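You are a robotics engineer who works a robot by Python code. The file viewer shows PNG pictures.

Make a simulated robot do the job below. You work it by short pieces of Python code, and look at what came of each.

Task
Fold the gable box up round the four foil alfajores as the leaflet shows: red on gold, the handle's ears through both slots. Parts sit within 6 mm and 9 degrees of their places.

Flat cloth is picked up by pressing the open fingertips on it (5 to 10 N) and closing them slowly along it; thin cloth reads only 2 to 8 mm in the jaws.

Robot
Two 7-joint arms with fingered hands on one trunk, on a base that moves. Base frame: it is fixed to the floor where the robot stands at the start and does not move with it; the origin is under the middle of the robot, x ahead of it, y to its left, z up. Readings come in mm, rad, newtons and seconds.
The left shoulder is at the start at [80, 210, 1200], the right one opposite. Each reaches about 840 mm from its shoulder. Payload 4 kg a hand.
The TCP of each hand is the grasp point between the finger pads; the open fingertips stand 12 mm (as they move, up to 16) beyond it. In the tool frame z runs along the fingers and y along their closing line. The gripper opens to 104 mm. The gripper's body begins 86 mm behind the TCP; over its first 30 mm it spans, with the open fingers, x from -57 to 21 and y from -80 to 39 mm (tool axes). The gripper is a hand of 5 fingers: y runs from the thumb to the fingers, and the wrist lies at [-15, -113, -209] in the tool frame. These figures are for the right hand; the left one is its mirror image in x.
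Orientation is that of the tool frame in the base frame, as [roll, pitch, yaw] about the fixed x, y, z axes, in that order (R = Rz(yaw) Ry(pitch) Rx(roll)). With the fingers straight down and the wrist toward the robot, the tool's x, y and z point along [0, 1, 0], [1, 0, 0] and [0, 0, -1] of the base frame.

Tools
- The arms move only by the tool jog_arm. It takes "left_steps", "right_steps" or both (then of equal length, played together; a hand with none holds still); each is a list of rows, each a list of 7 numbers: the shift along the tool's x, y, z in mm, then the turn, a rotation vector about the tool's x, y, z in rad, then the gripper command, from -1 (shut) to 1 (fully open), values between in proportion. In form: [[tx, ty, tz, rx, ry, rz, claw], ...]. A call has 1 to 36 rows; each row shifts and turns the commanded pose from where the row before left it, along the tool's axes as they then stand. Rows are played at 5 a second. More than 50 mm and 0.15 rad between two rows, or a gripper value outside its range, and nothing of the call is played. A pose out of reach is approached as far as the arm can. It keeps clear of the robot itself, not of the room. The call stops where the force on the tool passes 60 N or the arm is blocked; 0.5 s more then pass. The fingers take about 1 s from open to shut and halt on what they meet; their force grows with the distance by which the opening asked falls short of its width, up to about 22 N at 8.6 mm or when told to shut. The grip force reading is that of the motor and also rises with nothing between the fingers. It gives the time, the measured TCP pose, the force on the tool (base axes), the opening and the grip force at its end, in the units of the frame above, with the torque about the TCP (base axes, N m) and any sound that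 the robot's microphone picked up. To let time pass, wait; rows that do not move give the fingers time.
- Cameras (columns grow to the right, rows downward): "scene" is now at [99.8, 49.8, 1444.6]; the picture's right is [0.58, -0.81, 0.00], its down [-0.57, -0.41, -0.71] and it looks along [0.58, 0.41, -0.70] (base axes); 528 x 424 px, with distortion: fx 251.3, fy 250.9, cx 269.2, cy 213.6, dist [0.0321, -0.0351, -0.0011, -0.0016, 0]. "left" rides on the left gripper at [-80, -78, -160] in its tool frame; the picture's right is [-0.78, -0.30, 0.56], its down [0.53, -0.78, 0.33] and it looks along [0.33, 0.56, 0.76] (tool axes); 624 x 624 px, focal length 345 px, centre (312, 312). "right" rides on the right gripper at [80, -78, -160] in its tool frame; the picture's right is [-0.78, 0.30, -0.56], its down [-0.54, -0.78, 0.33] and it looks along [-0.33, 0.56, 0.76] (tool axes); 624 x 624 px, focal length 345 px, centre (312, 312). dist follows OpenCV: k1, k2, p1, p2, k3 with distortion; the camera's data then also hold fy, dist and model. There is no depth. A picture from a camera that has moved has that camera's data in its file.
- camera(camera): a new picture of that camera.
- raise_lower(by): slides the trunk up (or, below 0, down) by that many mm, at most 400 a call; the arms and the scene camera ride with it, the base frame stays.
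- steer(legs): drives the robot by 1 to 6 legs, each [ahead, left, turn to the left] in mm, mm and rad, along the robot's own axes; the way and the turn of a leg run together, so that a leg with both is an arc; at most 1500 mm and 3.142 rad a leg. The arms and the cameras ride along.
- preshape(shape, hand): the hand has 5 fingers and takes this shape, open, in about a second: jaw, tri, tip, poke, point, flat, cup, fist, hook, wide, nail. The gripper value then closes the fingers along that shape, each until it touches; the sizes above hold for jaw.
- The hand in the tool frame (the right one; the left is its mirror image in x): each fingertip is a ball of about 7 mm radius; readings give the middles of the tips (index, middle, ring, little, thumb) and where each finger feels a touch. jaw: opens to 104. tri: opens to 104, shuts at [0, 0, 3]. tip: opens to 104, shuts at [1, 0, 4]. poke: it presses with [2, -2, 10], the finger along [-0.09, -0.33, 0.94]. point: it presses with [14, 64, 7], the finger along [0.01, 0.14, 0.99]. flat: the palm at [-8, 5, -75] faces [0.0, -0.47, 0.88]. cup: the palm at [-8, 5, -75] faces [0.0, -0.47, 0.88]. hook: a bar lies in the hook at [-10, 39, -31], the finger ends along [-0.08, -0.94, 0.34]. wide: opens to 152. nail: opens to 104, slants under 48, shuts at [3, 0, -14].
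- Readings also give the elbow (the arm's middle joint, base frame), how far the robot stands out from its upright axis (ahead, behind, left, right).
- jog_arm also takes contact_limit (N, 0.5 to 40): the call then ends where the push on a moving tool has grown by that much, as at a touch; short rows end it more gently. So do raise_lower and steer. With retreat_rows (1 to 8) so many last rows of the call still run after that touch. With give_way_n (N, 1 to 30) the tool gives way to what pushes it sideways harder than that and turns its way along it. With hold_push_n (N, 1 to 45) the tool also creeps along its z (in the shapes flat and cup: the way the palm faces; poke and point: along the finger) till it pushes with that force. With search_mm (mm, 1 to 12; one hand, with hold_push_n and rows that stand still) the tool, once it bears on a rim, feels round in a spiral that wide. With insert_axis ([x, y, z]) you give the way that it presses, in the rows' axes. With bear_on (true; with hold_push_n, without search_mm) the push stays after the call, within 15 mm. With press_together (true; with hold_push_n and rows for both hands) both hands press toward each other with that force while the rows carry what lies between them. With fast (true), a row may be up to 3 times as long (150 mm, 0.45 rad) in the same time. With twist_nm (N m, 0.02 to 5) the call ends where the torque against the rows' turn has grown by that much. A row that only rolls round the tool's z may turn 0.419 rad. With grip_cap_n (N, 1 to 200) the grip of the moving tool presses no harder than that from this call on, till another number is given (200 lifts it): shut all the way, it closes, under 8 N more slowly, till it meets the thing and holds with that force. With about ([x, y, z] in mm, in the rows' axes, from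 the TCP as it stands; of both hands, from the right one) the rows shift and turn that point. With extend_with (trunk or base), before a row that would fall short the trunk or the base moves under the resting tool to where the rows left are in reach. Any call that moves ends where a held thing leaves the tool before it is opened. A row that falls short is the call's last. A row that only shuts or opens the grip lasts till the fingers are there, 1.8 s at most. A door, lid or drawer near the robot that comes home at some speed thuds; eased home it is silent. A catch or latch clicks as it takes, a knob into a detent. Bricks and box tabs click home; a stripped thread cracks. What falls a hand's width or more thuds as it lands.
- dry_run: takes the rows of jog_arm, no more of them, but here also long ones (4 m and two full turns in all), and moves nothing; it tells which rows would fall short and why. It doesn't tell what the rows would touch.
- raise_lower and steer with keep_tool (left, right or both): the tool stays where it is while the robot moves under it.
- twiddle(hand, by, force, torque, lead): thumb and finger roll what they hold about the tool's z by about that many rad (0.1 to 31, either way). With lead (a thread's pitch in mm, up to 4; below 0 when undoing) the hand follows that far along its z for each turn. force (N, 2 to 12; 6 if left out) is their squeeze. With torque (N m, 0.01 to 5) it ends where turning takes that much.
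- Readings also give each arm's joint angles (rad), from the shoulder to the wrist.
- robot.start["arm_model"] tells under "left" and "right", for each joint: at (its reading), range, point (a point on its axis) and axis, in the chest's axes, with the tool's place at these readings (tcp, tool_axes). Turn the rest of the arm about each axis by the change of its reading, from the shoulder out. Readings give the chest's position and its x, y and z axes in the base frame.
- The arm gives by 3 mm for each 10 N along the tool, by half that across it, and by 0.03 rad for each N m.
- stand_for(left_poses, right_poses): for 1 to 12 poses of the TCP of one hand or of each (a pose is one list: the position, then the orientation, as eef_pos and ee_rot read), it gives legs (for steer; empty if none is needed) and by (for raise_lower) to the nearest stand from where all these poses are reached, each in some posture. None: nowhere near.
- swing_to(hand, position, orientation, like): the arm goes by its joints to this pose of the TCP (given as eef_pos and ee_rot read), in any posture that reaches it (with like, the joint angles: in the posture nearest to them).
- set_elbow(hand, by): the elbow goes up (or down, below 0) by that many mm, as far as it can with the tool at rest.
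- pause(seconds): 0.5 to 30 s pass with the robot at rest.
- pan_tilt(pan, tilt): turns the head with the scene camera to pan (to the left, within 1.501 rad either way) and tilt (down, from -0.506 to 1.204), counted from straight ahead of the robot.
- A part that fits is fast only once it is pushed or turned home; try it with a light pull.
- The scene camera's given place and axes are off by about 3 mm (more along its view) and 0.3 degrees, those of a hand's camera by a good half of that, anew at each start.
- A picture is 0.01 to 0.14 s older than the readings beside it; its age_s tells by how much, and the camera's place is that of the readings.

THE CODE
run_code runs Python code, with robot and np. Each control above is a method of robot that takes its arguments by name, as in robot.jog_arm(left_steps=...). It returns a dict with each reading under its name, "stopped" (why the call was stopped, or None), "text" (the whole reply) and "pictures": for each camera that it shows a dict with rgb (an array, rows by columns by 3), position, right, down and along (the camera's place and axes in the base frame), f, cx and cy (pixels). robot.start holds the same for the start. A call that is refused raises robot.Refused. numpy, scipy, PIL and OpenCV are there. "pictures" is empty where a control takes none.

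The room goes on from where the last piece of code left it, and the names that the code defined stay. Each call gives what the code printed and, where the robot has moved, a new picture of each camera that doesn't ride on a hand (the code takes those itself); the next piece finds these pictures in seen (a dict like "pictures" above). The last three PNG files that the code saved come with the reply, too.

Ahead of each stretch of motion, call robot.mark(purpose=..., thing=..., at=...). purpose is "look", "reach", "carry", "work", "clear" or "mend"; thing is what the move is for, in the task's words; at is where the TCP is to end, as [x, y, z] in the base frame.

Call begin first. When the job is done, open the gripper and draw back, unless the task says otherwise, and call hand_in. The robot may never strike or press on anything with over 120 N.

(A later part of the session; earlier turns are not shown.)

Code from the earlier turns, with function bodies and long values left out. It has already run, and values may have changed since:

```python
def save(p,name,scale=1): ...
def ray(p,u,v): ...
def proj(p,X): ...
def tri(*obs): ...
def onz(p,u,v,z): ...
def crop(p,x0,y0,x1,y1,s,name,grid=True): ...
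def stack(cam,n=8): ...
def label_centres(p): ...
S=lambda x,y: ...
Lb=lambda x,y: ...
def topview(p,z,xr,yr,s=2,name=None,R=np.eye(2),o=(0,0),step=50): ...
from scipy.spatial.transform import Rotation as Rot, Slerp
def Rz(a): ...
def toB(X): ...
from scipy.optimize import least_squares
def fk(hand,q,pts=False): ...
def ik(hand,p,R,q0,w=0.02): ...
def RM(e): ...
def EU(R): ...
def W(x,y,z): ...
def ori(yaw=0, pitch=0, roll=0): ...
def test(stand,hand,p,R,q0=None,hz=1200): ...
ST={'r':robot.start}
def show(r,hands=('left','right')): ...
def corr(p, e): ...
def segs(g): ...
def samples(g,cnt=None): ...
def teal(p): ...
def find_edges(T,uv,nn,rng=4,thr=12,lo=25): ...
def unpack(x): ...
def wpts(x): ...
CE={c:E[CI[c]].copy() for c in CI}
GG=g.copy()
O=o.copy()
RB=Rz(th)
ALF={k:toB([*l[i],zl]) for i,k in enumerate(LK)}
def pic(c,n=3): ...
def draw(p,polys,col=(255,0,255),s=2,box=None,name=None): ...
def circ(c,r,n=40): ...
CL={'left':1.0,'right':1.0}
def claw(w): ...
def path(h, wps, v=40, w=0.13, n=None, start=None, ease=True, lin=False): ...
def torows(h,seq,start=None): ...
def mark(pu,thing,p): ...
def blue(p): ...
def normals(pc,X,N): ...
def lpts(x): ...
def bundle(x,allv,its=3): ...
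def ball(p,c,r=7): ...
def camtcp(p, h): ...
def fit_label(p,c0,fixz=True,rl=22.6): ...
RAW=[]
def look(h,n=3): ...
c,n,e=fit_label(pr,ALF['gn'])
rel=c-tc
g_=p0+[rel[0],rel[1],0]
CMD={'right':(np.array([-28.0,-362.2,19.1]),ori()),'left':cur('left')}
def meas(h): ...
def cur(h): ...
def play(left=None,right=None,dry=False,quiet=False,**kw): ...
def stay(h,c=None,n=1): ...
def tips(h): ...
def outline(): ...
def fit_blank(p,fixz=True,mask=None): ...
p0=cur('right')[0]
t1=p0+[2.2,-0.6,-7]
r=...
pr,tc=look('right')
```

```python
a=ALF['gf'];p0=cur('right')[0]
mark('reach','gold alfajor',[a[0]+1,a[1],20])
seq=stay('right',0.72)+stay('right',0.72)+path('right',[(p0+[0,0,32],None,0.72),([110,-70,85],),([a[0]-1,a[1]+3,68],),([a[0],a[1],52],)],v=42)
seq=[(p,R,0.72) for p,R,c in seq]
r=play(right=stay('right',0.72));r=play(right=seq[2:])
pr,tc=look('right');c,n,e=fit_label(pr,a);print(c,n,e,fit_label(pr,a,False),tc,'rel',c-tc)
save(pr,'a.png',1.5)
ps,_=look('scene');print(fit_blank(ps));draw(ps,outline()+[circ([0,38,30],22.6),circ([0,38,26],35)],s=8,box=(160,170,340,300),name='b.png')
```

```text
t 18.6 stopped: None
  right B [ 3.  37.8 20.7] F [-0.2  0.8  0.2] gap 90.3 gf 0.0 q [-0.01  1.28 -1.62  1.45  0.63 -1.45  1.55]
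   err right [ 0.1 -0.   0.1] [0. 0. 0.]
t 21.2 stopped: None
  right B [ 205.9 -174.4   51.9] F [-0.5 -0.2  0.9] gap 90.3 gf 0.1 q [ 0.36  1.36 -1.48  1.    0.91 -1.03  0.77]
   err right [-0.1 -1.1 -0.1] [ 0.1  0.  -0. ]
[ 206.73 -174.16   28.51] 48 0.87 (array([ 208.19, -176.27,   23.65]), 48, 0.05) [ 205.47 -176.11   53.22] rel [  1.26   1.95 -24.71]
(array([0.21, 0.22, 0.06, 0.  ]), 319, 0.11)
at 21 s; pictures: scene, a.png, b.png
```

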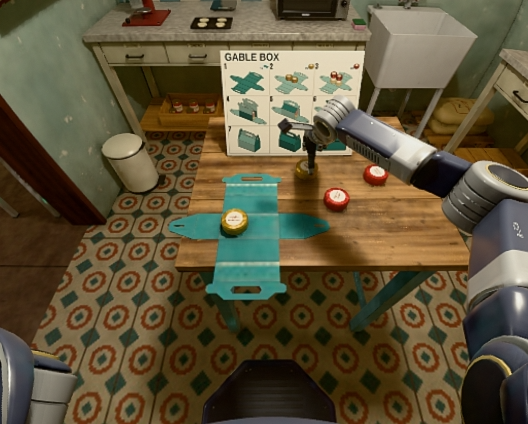

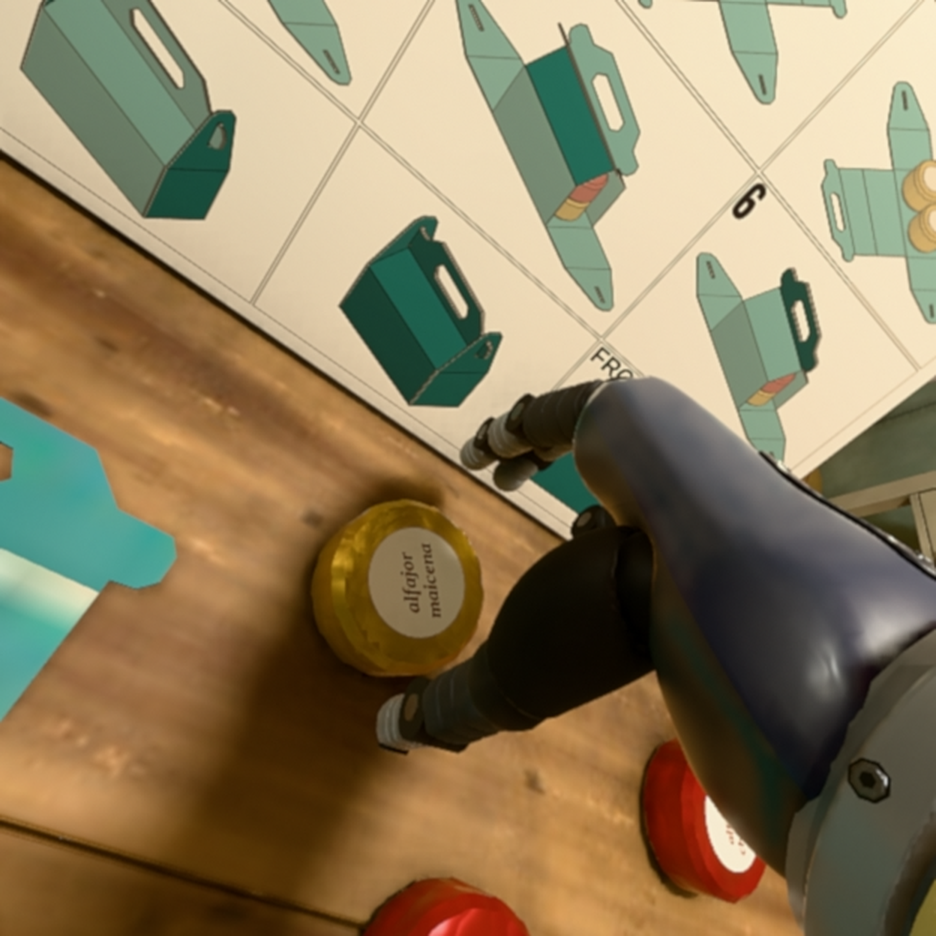

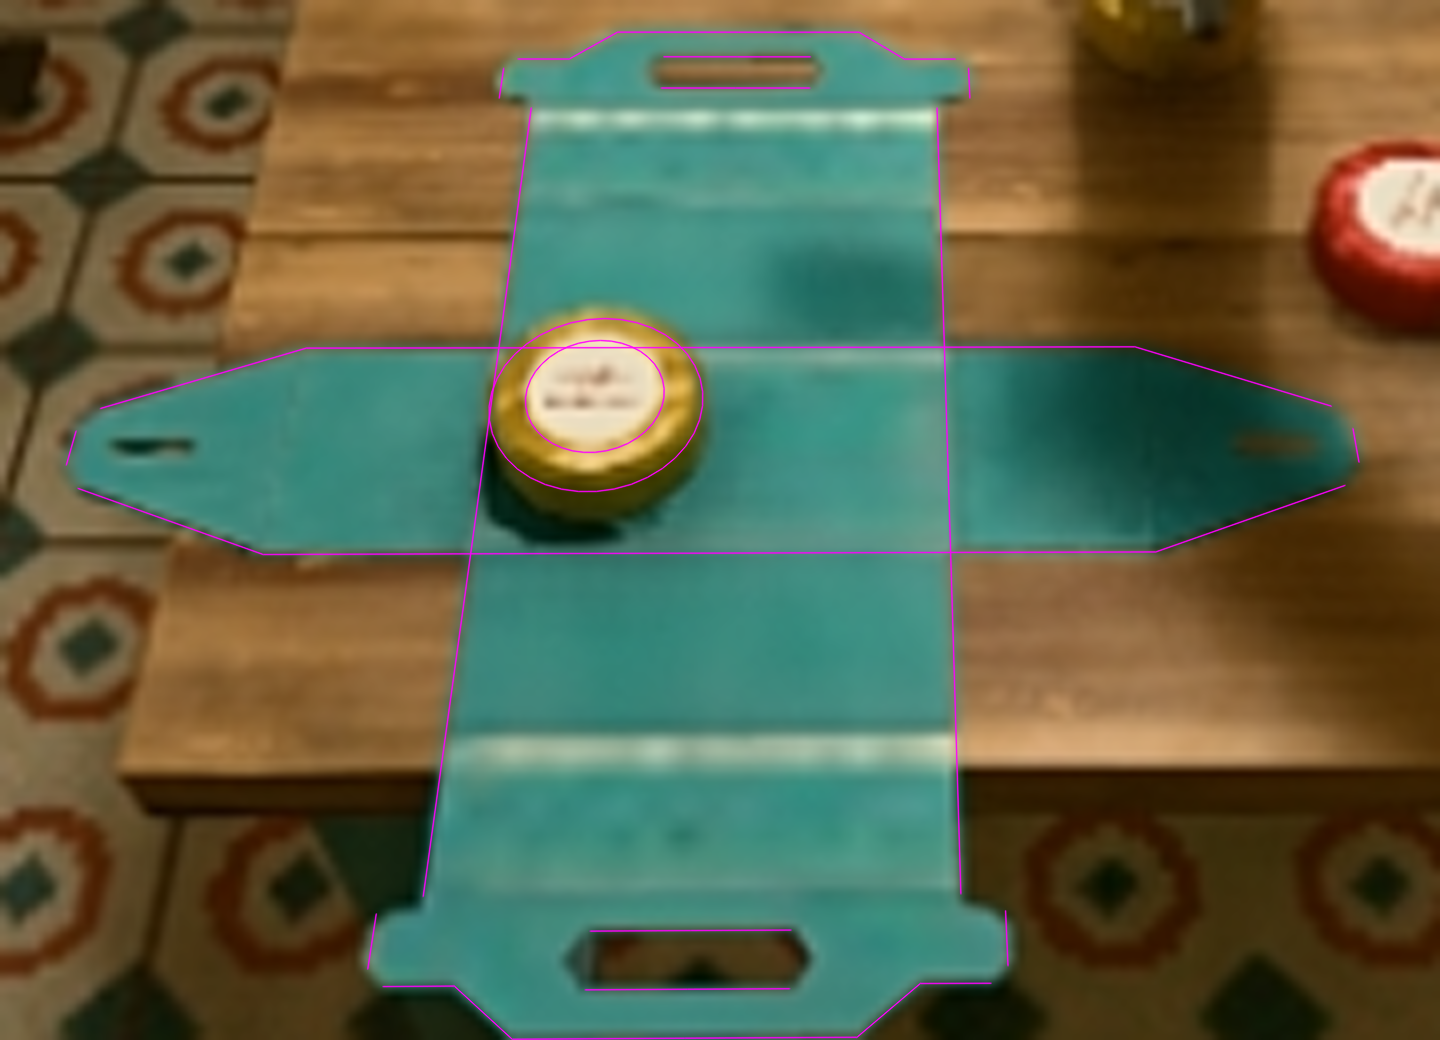

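```python
def held(h='right'):
    T=ST['r'][h+'_touch'];i,m,t=T[0],T[1],T[4]
    if i is None or m is None or t is None: return np.array([-1.7,0])
    f=(np.array(i)+m)/2;return np.array([(f[1]+0.9+t[1])/2,(f[0]+t[0])/2])
p0=cur('right')[0];g_=p0+[2.8,1.2,0];g_[2]=19.3
play(right=path('right',[(g_,ori(),0.72)],v=16))
r=play(right=stay('right',-1.0),grip_cap_n=8)
assert 60<r['right_finger_gap']<70
p0=cur('right')[0]
mark('carry','gold alfajor',[1.5,-38,21])
r=play(right=path('right',[(p0+[-5,3,32],),([80,-95,68],),([6,-44,50],),([1.5,-38.5,31],)],v=40))
pr,tc=look('right');fb=fit_blank(pr);print(tc,fb,held());print('alfajor rel. blank',tc[:2]+held()-fb[0][:2])
print('first',fit_label(pr,[1,38,30]))
draw(pr,outline()+[circ([0,38,30],22.6),circ([0,38,26],35),circ([0,38,3],35)],name='a.png')
```

```text
t 22.7 stopped: None
  right B [ 208.1 -172.3   20.2] F [ 0.5  0.2 -0.6] gap 90.3 gf 0.0 q [ 0.33  1.31 -1.49  0.94  0.88 -0.97  0.76]
   err right [-0.7  0.1  0.9] [-0.1  0.3 -0. ]
t 24.2 stopped: None
  right B [ 208.2 -172.3   20.5] F [-0.2 -0.9 -0.8] gap 68.6 gf 8.4 q [ 0.33  1.31 -1.49  0.94  0.88 -0.97  0.76]
  right_touch [[6.1, 31.9, 4.3], [-8.4, 31.5, 3.4], None, None, [-0.4, -37.4, 3.0]]
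   err right [-0.4  0.   1. ] [-0.1  0.2 -0. ]
t 26.6 stopped: None
  right B [  1.8 -40.7  32.1] F [ 0.1  1.2 -0.8] gap 63.6 gf 8.4 q [ 0.26  1.26 -1.63  1.67  0.62 -1.46  1.47]
  right_touch [[7.1, 30.5, 4.7], [-8.4, 31.0, 4.4], None, None, [0.3, -37.0, 2.7]]
   err right [ 0.3 -2.2  1.1] [-0.1  0.2 -0. ]
[  2.13 -40.29  31.63] (array([-0.95,  0.23,  0.25,  0.  ]), 138, 0.28) [-2.68 -0.18]
alfajor rel. blank [  0.4 -40.7]
first (array([ 1.58, 38.19, 30.  ]), 28, 0.33)
at 27 s; pictures: scene, a.png
```

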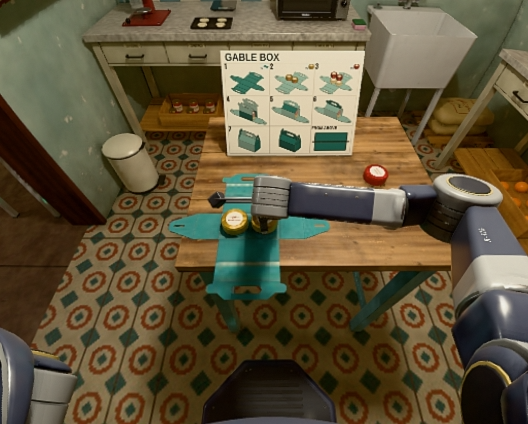

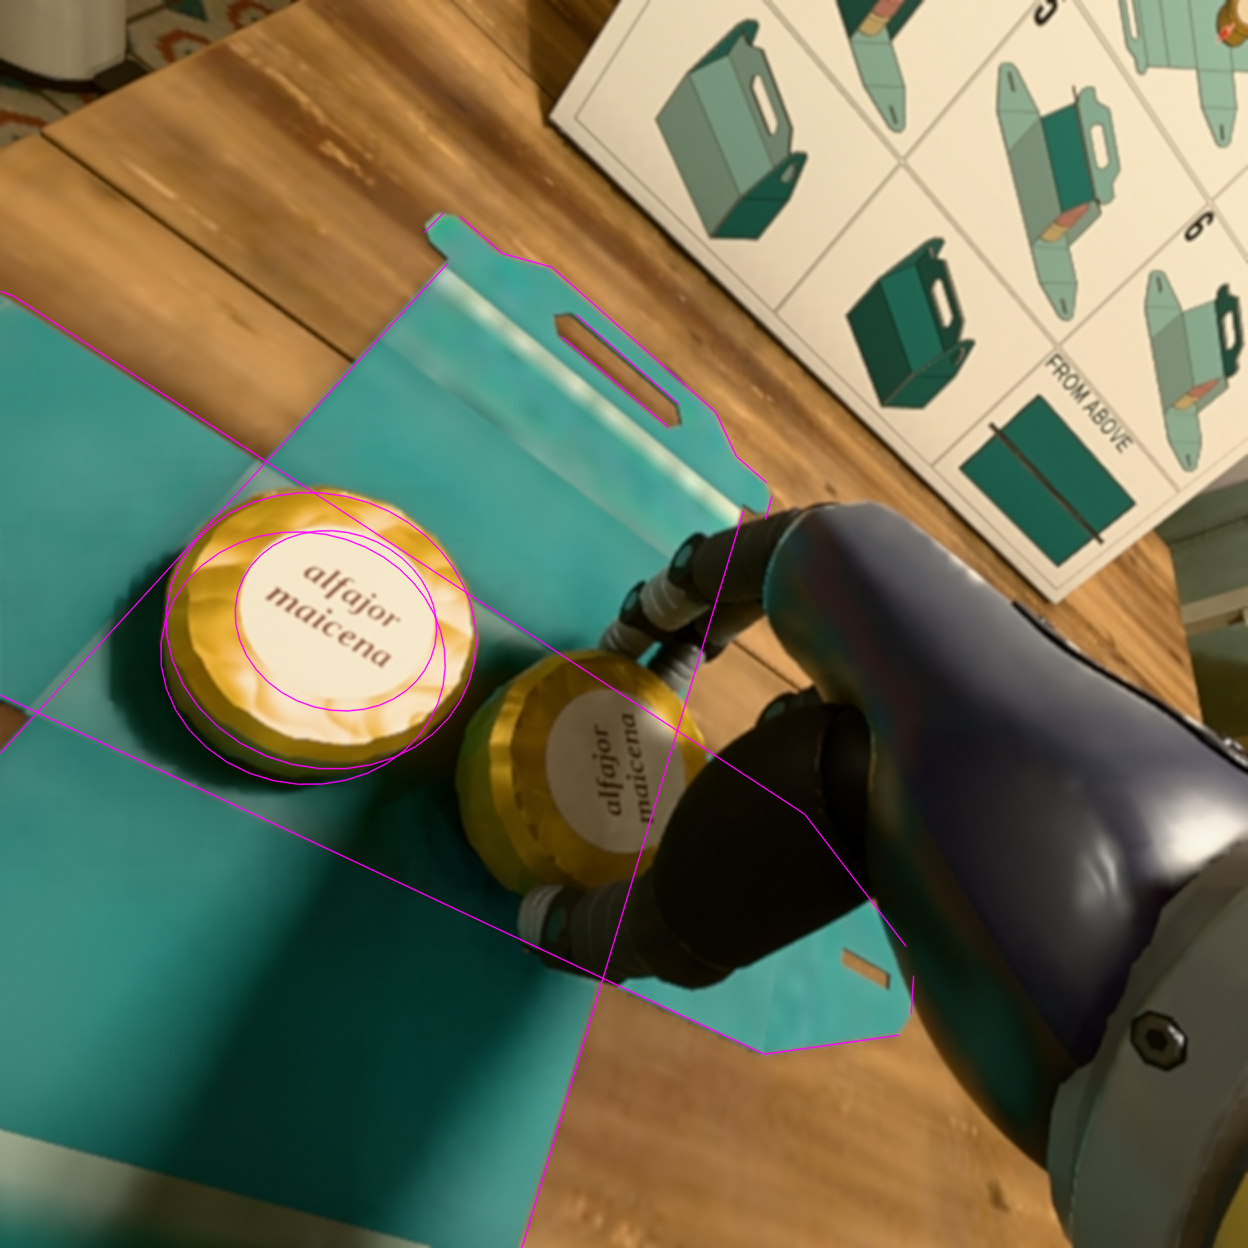

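```python
def setdown(d,zs):
    p0=cur('right')[0];t1=p0+[d[0],d[1],0];t1[2]=zs+3.5
    r=play(right=[(t1+[0,0,-k],ori(),-1.) for k in (0,2.5,4,5.5,7)],contact_limit=1.5)
    pr,tc=look('right');fb=fit_blank(pr);print('set at',tc[:2]+held()-fb[0][:2],tc[2],fb);return r
def over(k,via):
    a=ALF[k];p0=cur('right')[0]
    play(right=stay('right',0.72),quiet=True)
    play(right=path('right',[(p0+[0,0,32],None,0.72)]+[(v,) for v in via]+[([a[0]+1,a[1]+3,68],),([a[0]+1.5,a[1],52],)],v=42))
    pr,tc=look('right');c,n,e=fit_label(pr,a);c2=fit_label(pr,a,False)[0];print(c,n,e,c2,tc,'rel',c-tc);save(pr,'a.png',1.5)
    return (c+c2)/2-tc
r=setdown((-0.4,2.3),22)
assert r['stopped']
mark('reach','red alfajor',[83,-247,20])
rel=over('rn',[[40,-140,82]])
```

```text
t 28.1 stopped: stopped in row 5 (right hand): the force on the tool changed by as much as was asked; the commanded pose now lies on the row's line, as far along as the tool got
  right B [  1.7 -36.6  22.6] F [ 0.   0.3 -0.9] gap 63.5 gf 8.3 q [ 0.26  1.24 -1.64  1.66  0.59 -1.45  1.48]
  right_touch [[7.4, 31.0, 4.3], [-7.4, 31.3, 3.9], None, None, [0.2, -35.6, 3.4]]
   err right [0.6 0.1 4.1] [0.2 0.  0. ]
set at [  0.71 -36.53] 22.69799115263811 (array([-1.06, -0.73,  0.25,  0.  ]), 144, 0.26)
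t 31.8 stopped: None
  right B [  82.5 -246.1   51.6] F [ 0.8 -0.4 -0.5] gap 89.6 gf 0.1 q [ 0.84  1.3  -1.57  1.62  0.81 -1.14  0.9 ]
   err right [-1.   0.8 -0.4] [-0.   0.1  0. ]
[  82.4  -247.39   28.51] 48 0.65 [  83.9  -248.56   24.92] [  83.93 -247.78   52.6 ] rel [ -1.53   0.39 -24.09]
at 32 s; pictures: scene, a.png
```

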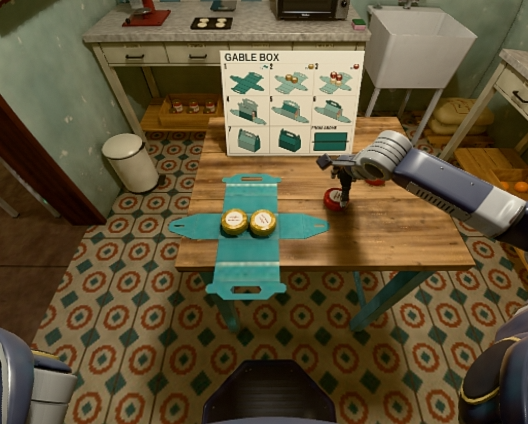

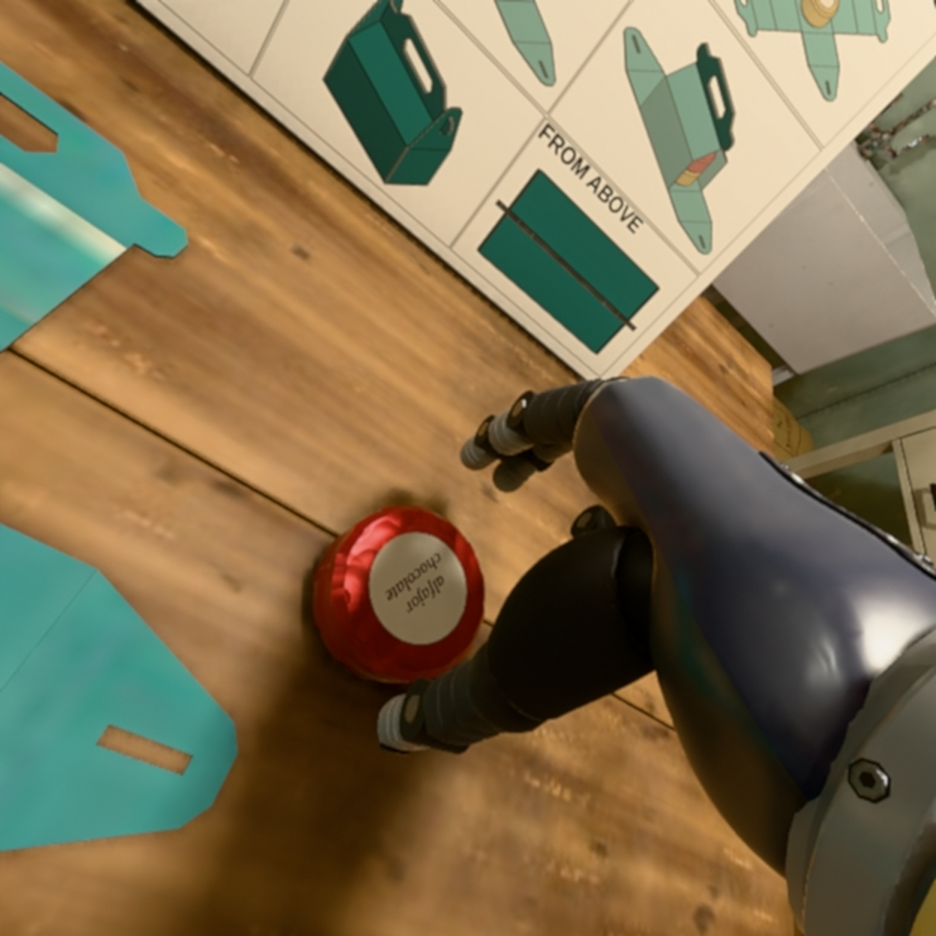

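```python
def grab(rel):
    p0=cur('right')[0];g_=p0+[rel[0]+1.7,rel[1],0];g_[2]=19.6
    play(right=path('right',[(g_,ori(),0.72)],v=16),quiet=True)
    r=play(right=stay('right',-1.0),grip_cap_n=8)
    assert 60<r['right_finger_gap']<70
    return cur('right')[0]
p0=grab(rel)
mark('carry','red alfajor',[2,38,51])
r=play(right=path('right',[(p0+[-3,6,38],),([35,-110,92],),([3,22,82],),([2,38,62],)],v=40))
pr,tc=look('right');fb=fit_blank(pr);print(tc,fb,held());print('alfajor rel. blank',tc[:2]+held()-fb[0][:2],'cmd',cur('right')[0])
draw(pr,outline()+[circ([0,38,26],35),circ([0,38,3],35)],name='a.png')
```

```text
t 34.6 stopped: None
  right B [  82.9 -247.5   19.4] F [0.4 0.4 0.5] gap 64.4 gf 8.3 q [ 0.84  1.24 -1.63  1.59  0.74 -1.08  0.92]
  right_touch [[8.0, 30.4, 4.0], [-6.6, 30.4, 3.5], None, None, [0.3, -38.0, 2.7]]
   err right [-0.9 -0.5 -0. ] [ 0.2 -0.   0. ]
t 37.7 stopped: None
  right B [ 2.5 39.3 60.5] F [ 0.1 -0.3 -0.4] gap 60.7 gf 8.2 q [-0.01  1.32 -1.53  1.48  0.67 -1.53  1.5 ]
  right_touch [[9.6, 29.2, 4.1], [-7.9, 28.8, 4.3], None, None, [0.5, -37.1, 3.3]]
   err right [ 0.5  1.3 -1.5] [ 0.1 -0.   0. ]
[ 2.1  38.31 60.24] (array([-0.82, -0.23,  0.23,  0.  ]), 160, 0.2) [-3.6   0.67]
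alfajor rel. blank [-0.68 39.21] cmd [ 2.12 38.32 61.64]
at 38 s; pictures: scene, a.png
```

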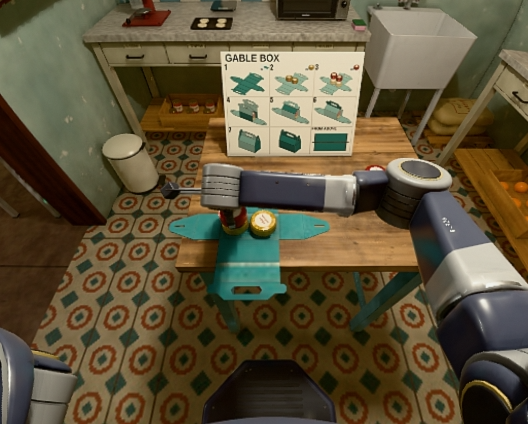

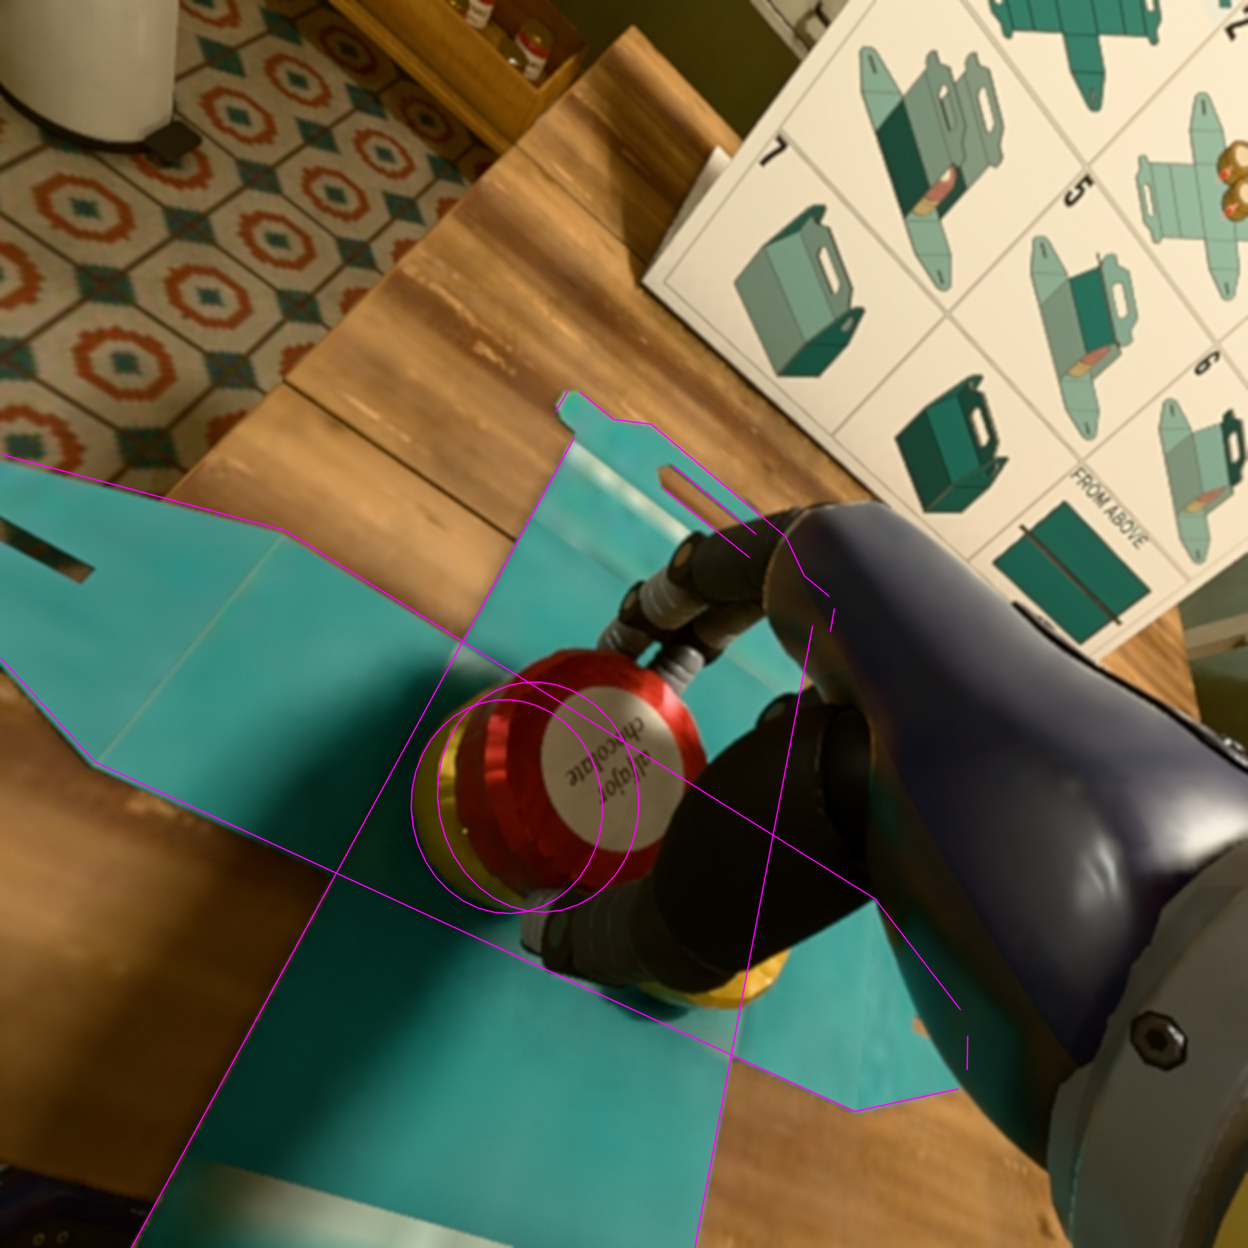

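```python
r=setdown((0.6,-0.8),51)
assert r['stopped']
mark('reach','red alfajor',[182,-384,20])
rel=over('rf',[[70,-120,110],[150,-300,90]])
ps,_=look('scene');print(fit_blank(ps));draw(ps,outline()+[circ([0,38,60],22.6),circ([0,-38,30],22.6)],s=8,box=(160,170,340,300),name='b.png');
```

```text
t 39.0 stopped: stopped in row 4 (right hand): the force on the tool changed by as much as was asked; the commanded pose now lies on the row's line, as far along as the tool got
  right B [ 3.  37.  51.1] F [-0.2  1.   1.4] gap 60.8 gf 8.1 q [-0.01  1.3  -1.55  1.48  0.65 -1.52  1.5 ]
  right_touch [[8.8, 30.3, 4.1], [-7.2, 28.7, 4.2], None, None, [0.2, -37.1, 2.2]]
   err right [ 0.3 -0.6  3.6] [-0.2 -0.1 -0. ]
set at [ 0.59 37.28] 52.68714893316712 (array([-0.76, -1.31,  0.08,  0.  ]), 152, 0.28)
t 44.8 stopped: None
  right B [ 182.2 -383.6   51.5] F [0.4 0.5 0.8] gap 89.9 gf 0.2 q [ 0.8   1.29 -1.38  1.05  1.07 -0.95  0.27]
   err right [ 0.5  0.4 -0.5] [0. 0. 0.]
[ 179.24 -383.01   28.51] 48 0.64 [ 180.43 -384.14   25.24] [ 182.22 -384.04   52.15] rel [ -2.98   1.03 -23.64]
(array([0.02, 0.35, 0.01, 0.  ]), 312, 0.14)
at 45 s; pictures: scene, a.png, b.png
```

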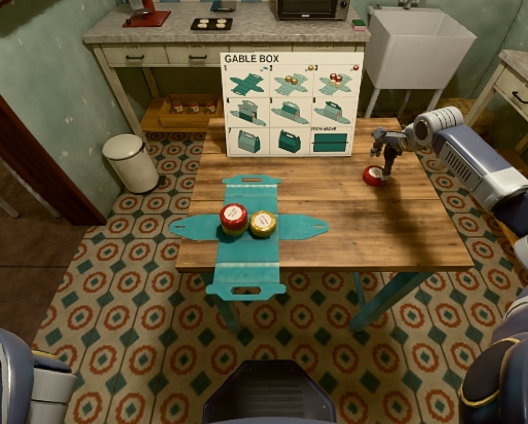

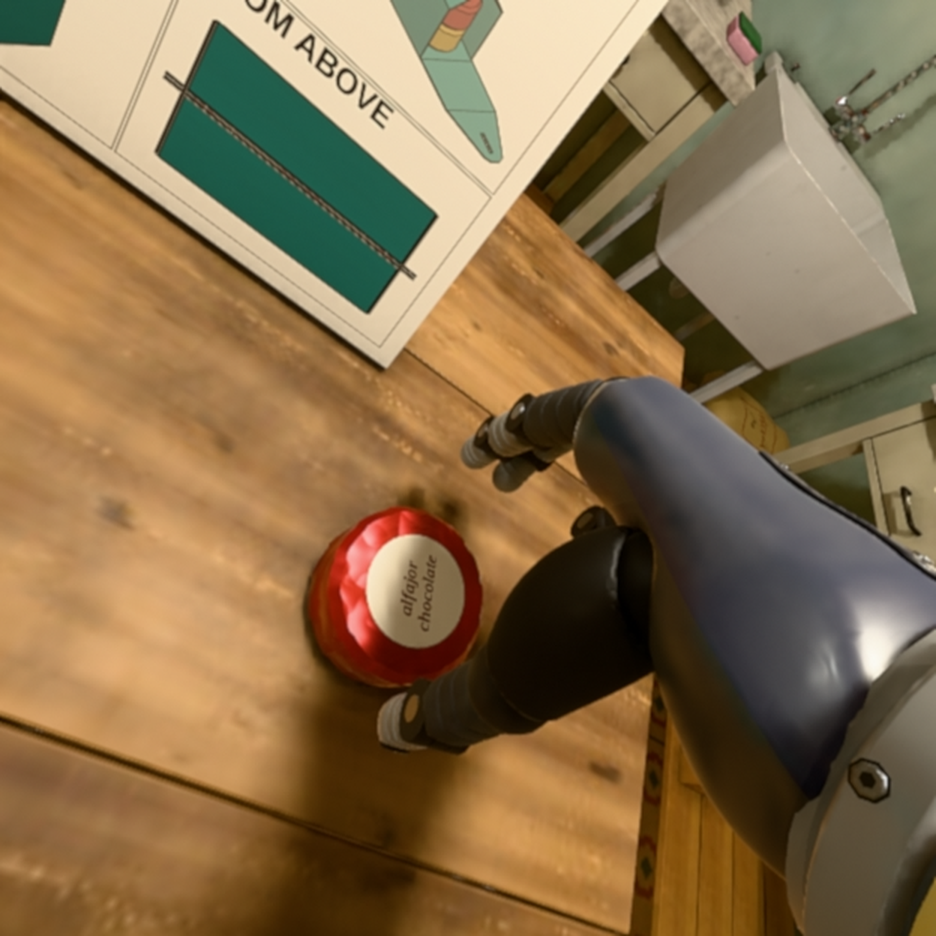

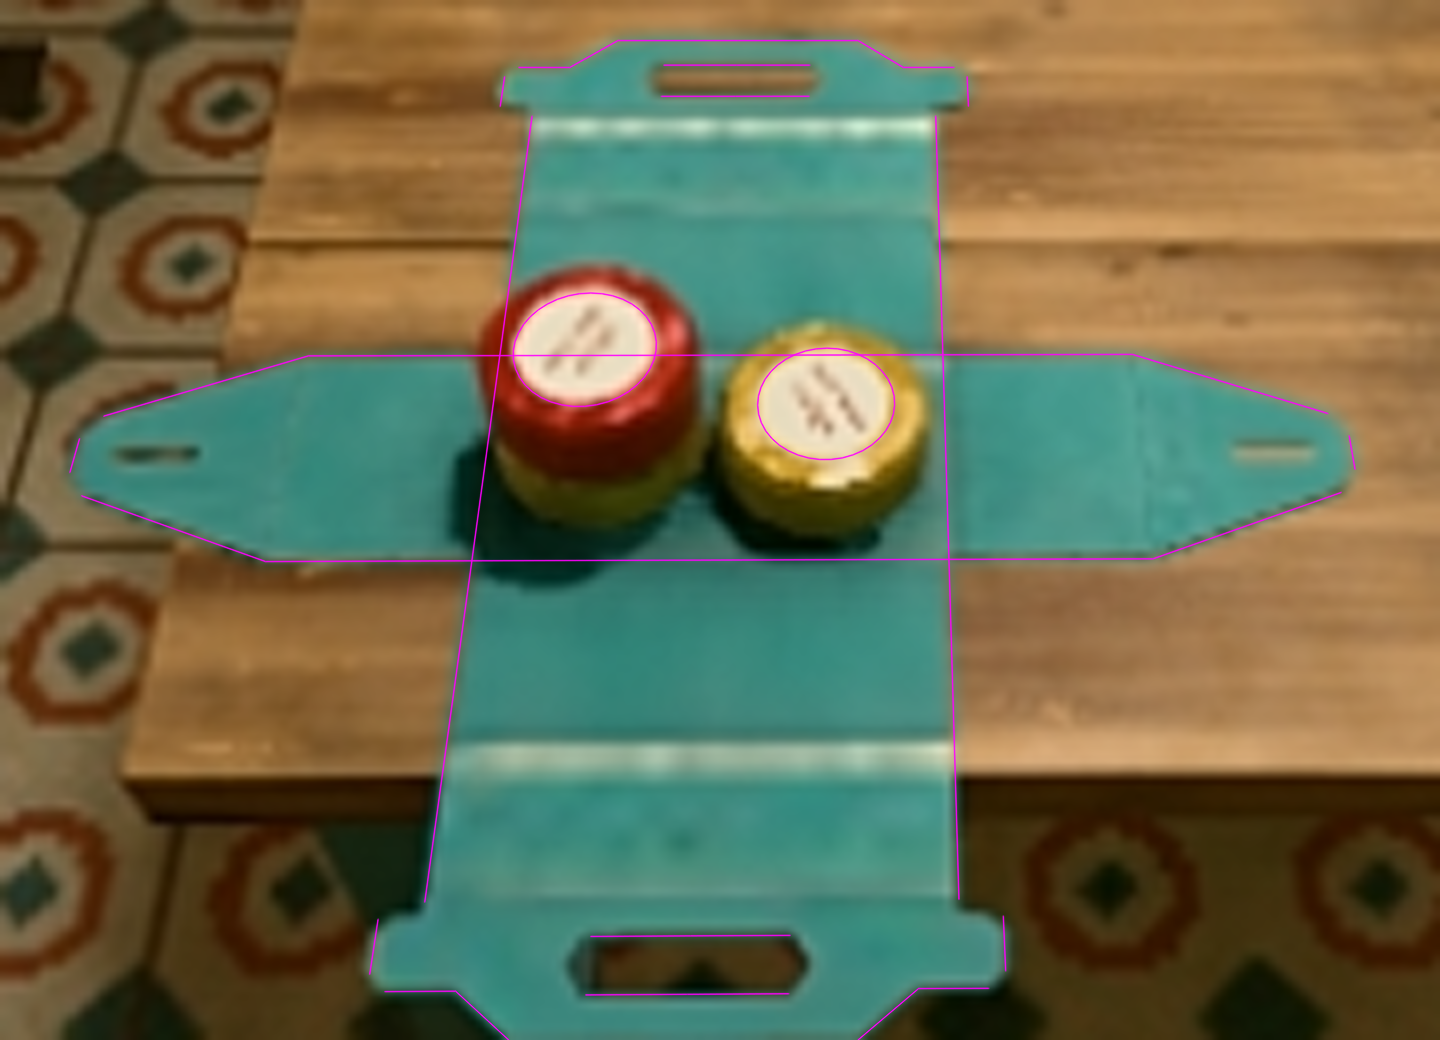

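```python
p0=grab(rel)
mark('carry','red alfajor',[1,-38,51])
r=play(right=path('right',[(p0+[-5,6,38],),([80,-190,92],),([5,-54,82],),([1.2,-38,62],)],v=40))
pr,tc=look('right');fb=fit_blank(pr);print(tc,fb,held());print('alfajor rel. blank',tc[:2]+held()-fb[0][:2],'cmd',cur('right')[0])
print('left red',fit_label(pr,[1,38,60]))
draw(pr,outline()+[circ([0,38,56],35),circ([0,-38,3],35)],name='a.png')
```

```text
t 47.8 stopped: None
  right B [ 179.2 -382.4   21. ] F [-0.5  0.5  0. ] gap 66.1 gf 8.2 q [ 0.8   1.25 -1.42  1.03  1.05 -0.89  0.28]
  right_touch [[8.1, 32.7, 4.1], [-6.8, 33.1, 3.8], None, None, [1.3, -36.6, 3.0]]
   err right [-1.5  0.9  1.2] [-0.2 -0.1 -0. ]
t 51.5 stopped: None
  right B [  1.7 -37.7  63.7] F [ 0.1 -0.1 -0.9] gap 63.9 gf 8.5 q [ 0.25  1.26 -1.54  1.7   0.62 -1.54  1.42]
  right_touch [[9.3, 32.2, 4.1], [-7.3, 31.8, 4.1], None, None, [1.1, -35.0, 2.5]]
   err right [0.5 0.3 1.7] [ 0.2 -0.1 -0.1]
[  1.8  -39.31  64.2 ] (array([ 0.44, -1.8 ,  0.13,  0.  ]), 142, 0.23) [-1.05  1.05]
alfajor rel. blank [  0.31 -36.46] cmd [  1.32 -37.92  62.44]
left red (array([ 1.91, 35.7 , 60.  ]), 48, 0.93)
at 52 s; pictures: scene, a.png
```

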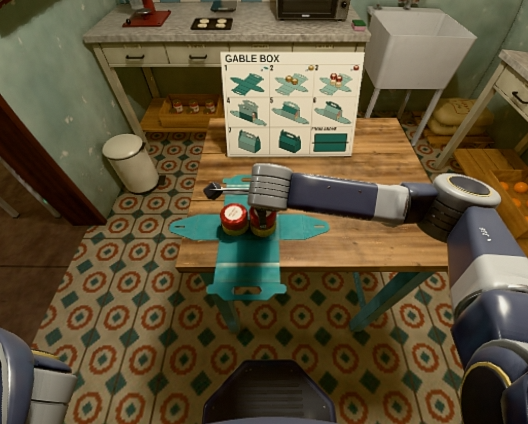

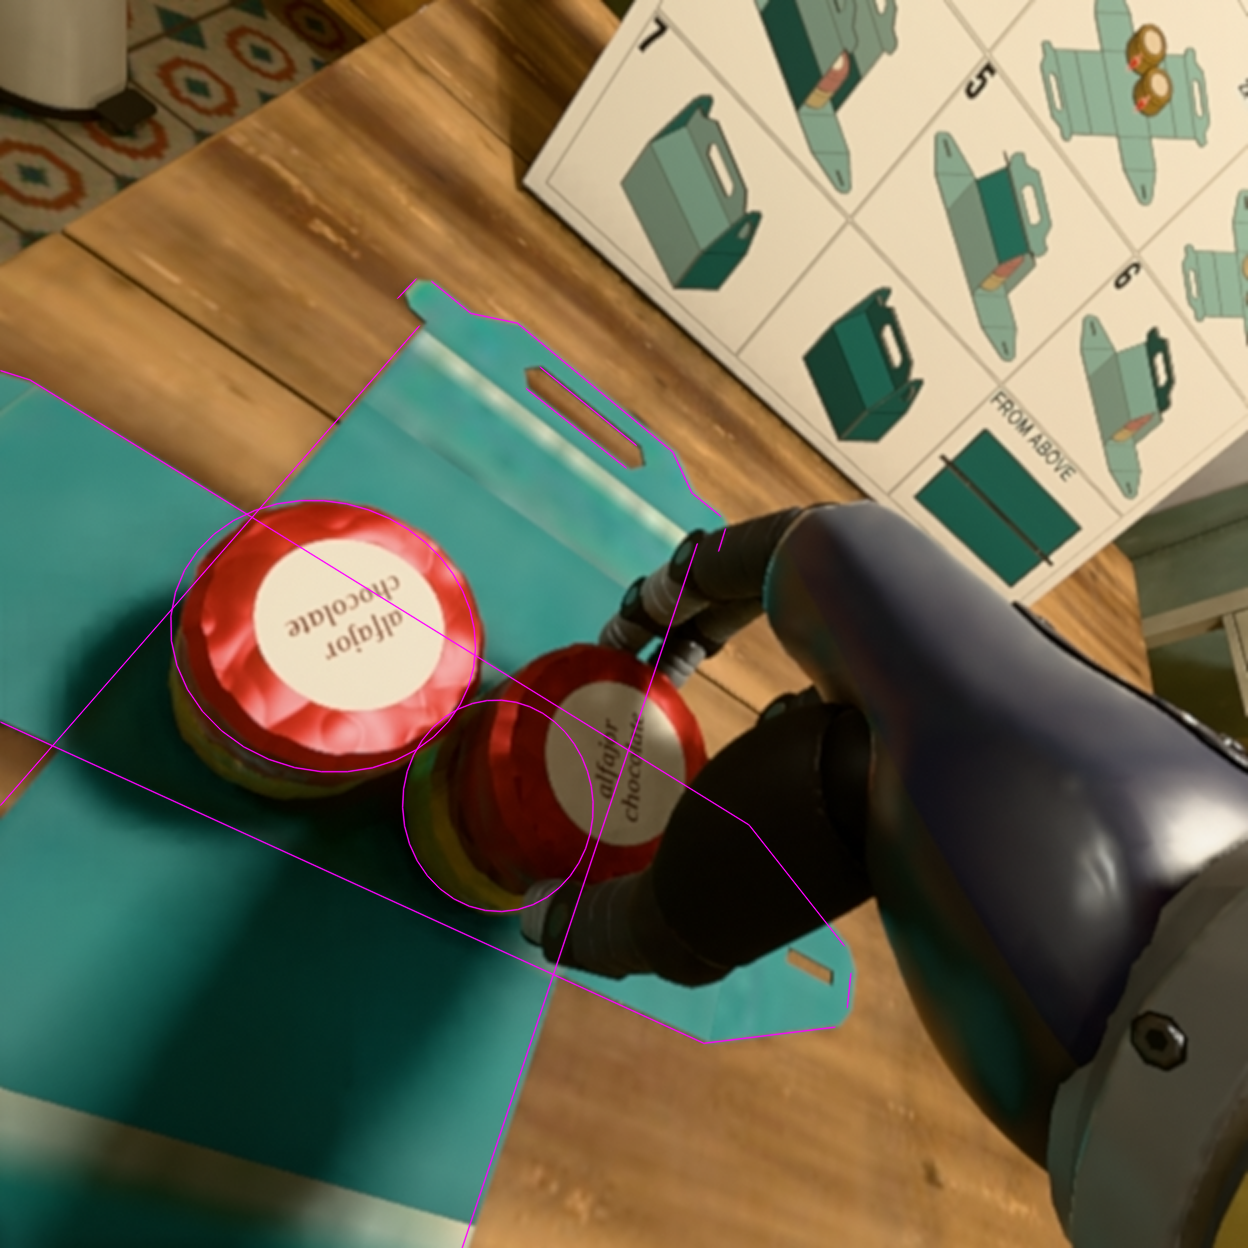

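```python
r=setdown((0,-1.0),52)
assert r['stopped']
p0=cur('right')[0]
mark('clear','red alfajor',[110,-10,95])
play(right=stay('right',0.72),quiet=True)
play(right=path('right',[(p0+[0,0,32],None,0.72),([110,-12,92],)],v=40))
mark('reach','far long wall of the gable box',[193,0,0])
r=robot.preshape(shape='nail',hand='right');show(r,['right']);CL['right']=1.0
r=play(right=path('right',[([175,0,60],ori(),claw(36)),([193,0,28],ori(),claw(22))],v=22))
r=ST['r'];print(r['right_fingertips']);print(tips('right'))
pr,tc=look('right');print(tc,fit_blank(pr))
draw(pr,outline()+[ball(pr,c) for c in tips('right')[[0,4]]],name='a.png');draw(pr,[],s=7,box=(240,300,420,460),name='b.png');
```

```text
t 53.0 stopped: stopped in row 4 (right hand): the force on the tool changed by as much as was asked; the commanded pose now lies on the row's line, as far along as the tool got
  right B [  1.4 -39.1  52.5] F [-0.8 -0.1 -0.6] gap 63.9 gf 8.1 q [ 0.26  1.24 -1.56  1.69  0.6  -1.52  1.43]
  right_touch [[8.9, 32.0, 3.7], [-7.0, 31.6, 3.9], None, None, [1.0, -34.7, 3.1]]
   err right [ 0.1 -0.1  4. ] [ 0.1 -0.1 -0.1]
set at [  0.42 -37.92] 52.49334712588393 (array([-0.19, -0.59,  0.23,  0.  ]), 138, 0.22)
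t 56.2 stopped: None
  right B [111.  -11.2  91.9] F [ 0.1 -0.  -0.2] gap 90.2 gf 0.0 q [ 0.08  1.36 -1.41  1.22  0.73 -1.36  1.15]
   err right [ 1.   0.8 -0.1] [0.  0.1 0. ]
t 57.1 stopped: None
  right B [111.3 -11.5  90.4] F [-0.4 -0.4  0.3] gap 102.2 gf 0.1 q [ 0.08  1.36 -1.41  1.22  0.73 -1.36  1.16]
t 59.0 stopped: None
  right B [194.5   1.4  26.7] F [ 0.6 -0.3 -0.5] gap 25.8 gf 2.5 q [-0.14  1.32 -1.4   0.65  0.77 -1.05  0.95]
   err right [ 1.5  1.4 -1.3] [ 0.  0. -0.]
[[1.7, 18.1, -12.4], [-8.1, -3.9, -47.0], [-25.4, -6.9, -54.9], [-36.3, -7.6, -62.0], [1.5, -22.3, -14.8]]
[[212.61   3.11  39.13]
 [190.63  -6.68  73.75]
 [187.63 -23.98  81.65]
 [186.93 -34.88  88.75]
 [172.21   2.92  41.56]]
[193.05   1.42  28.23] (array([-1.53,  0.85,  0.09,  0.  ]), 61, 0.18)
at 59 s; pictures: scene, a.png, b.png
```

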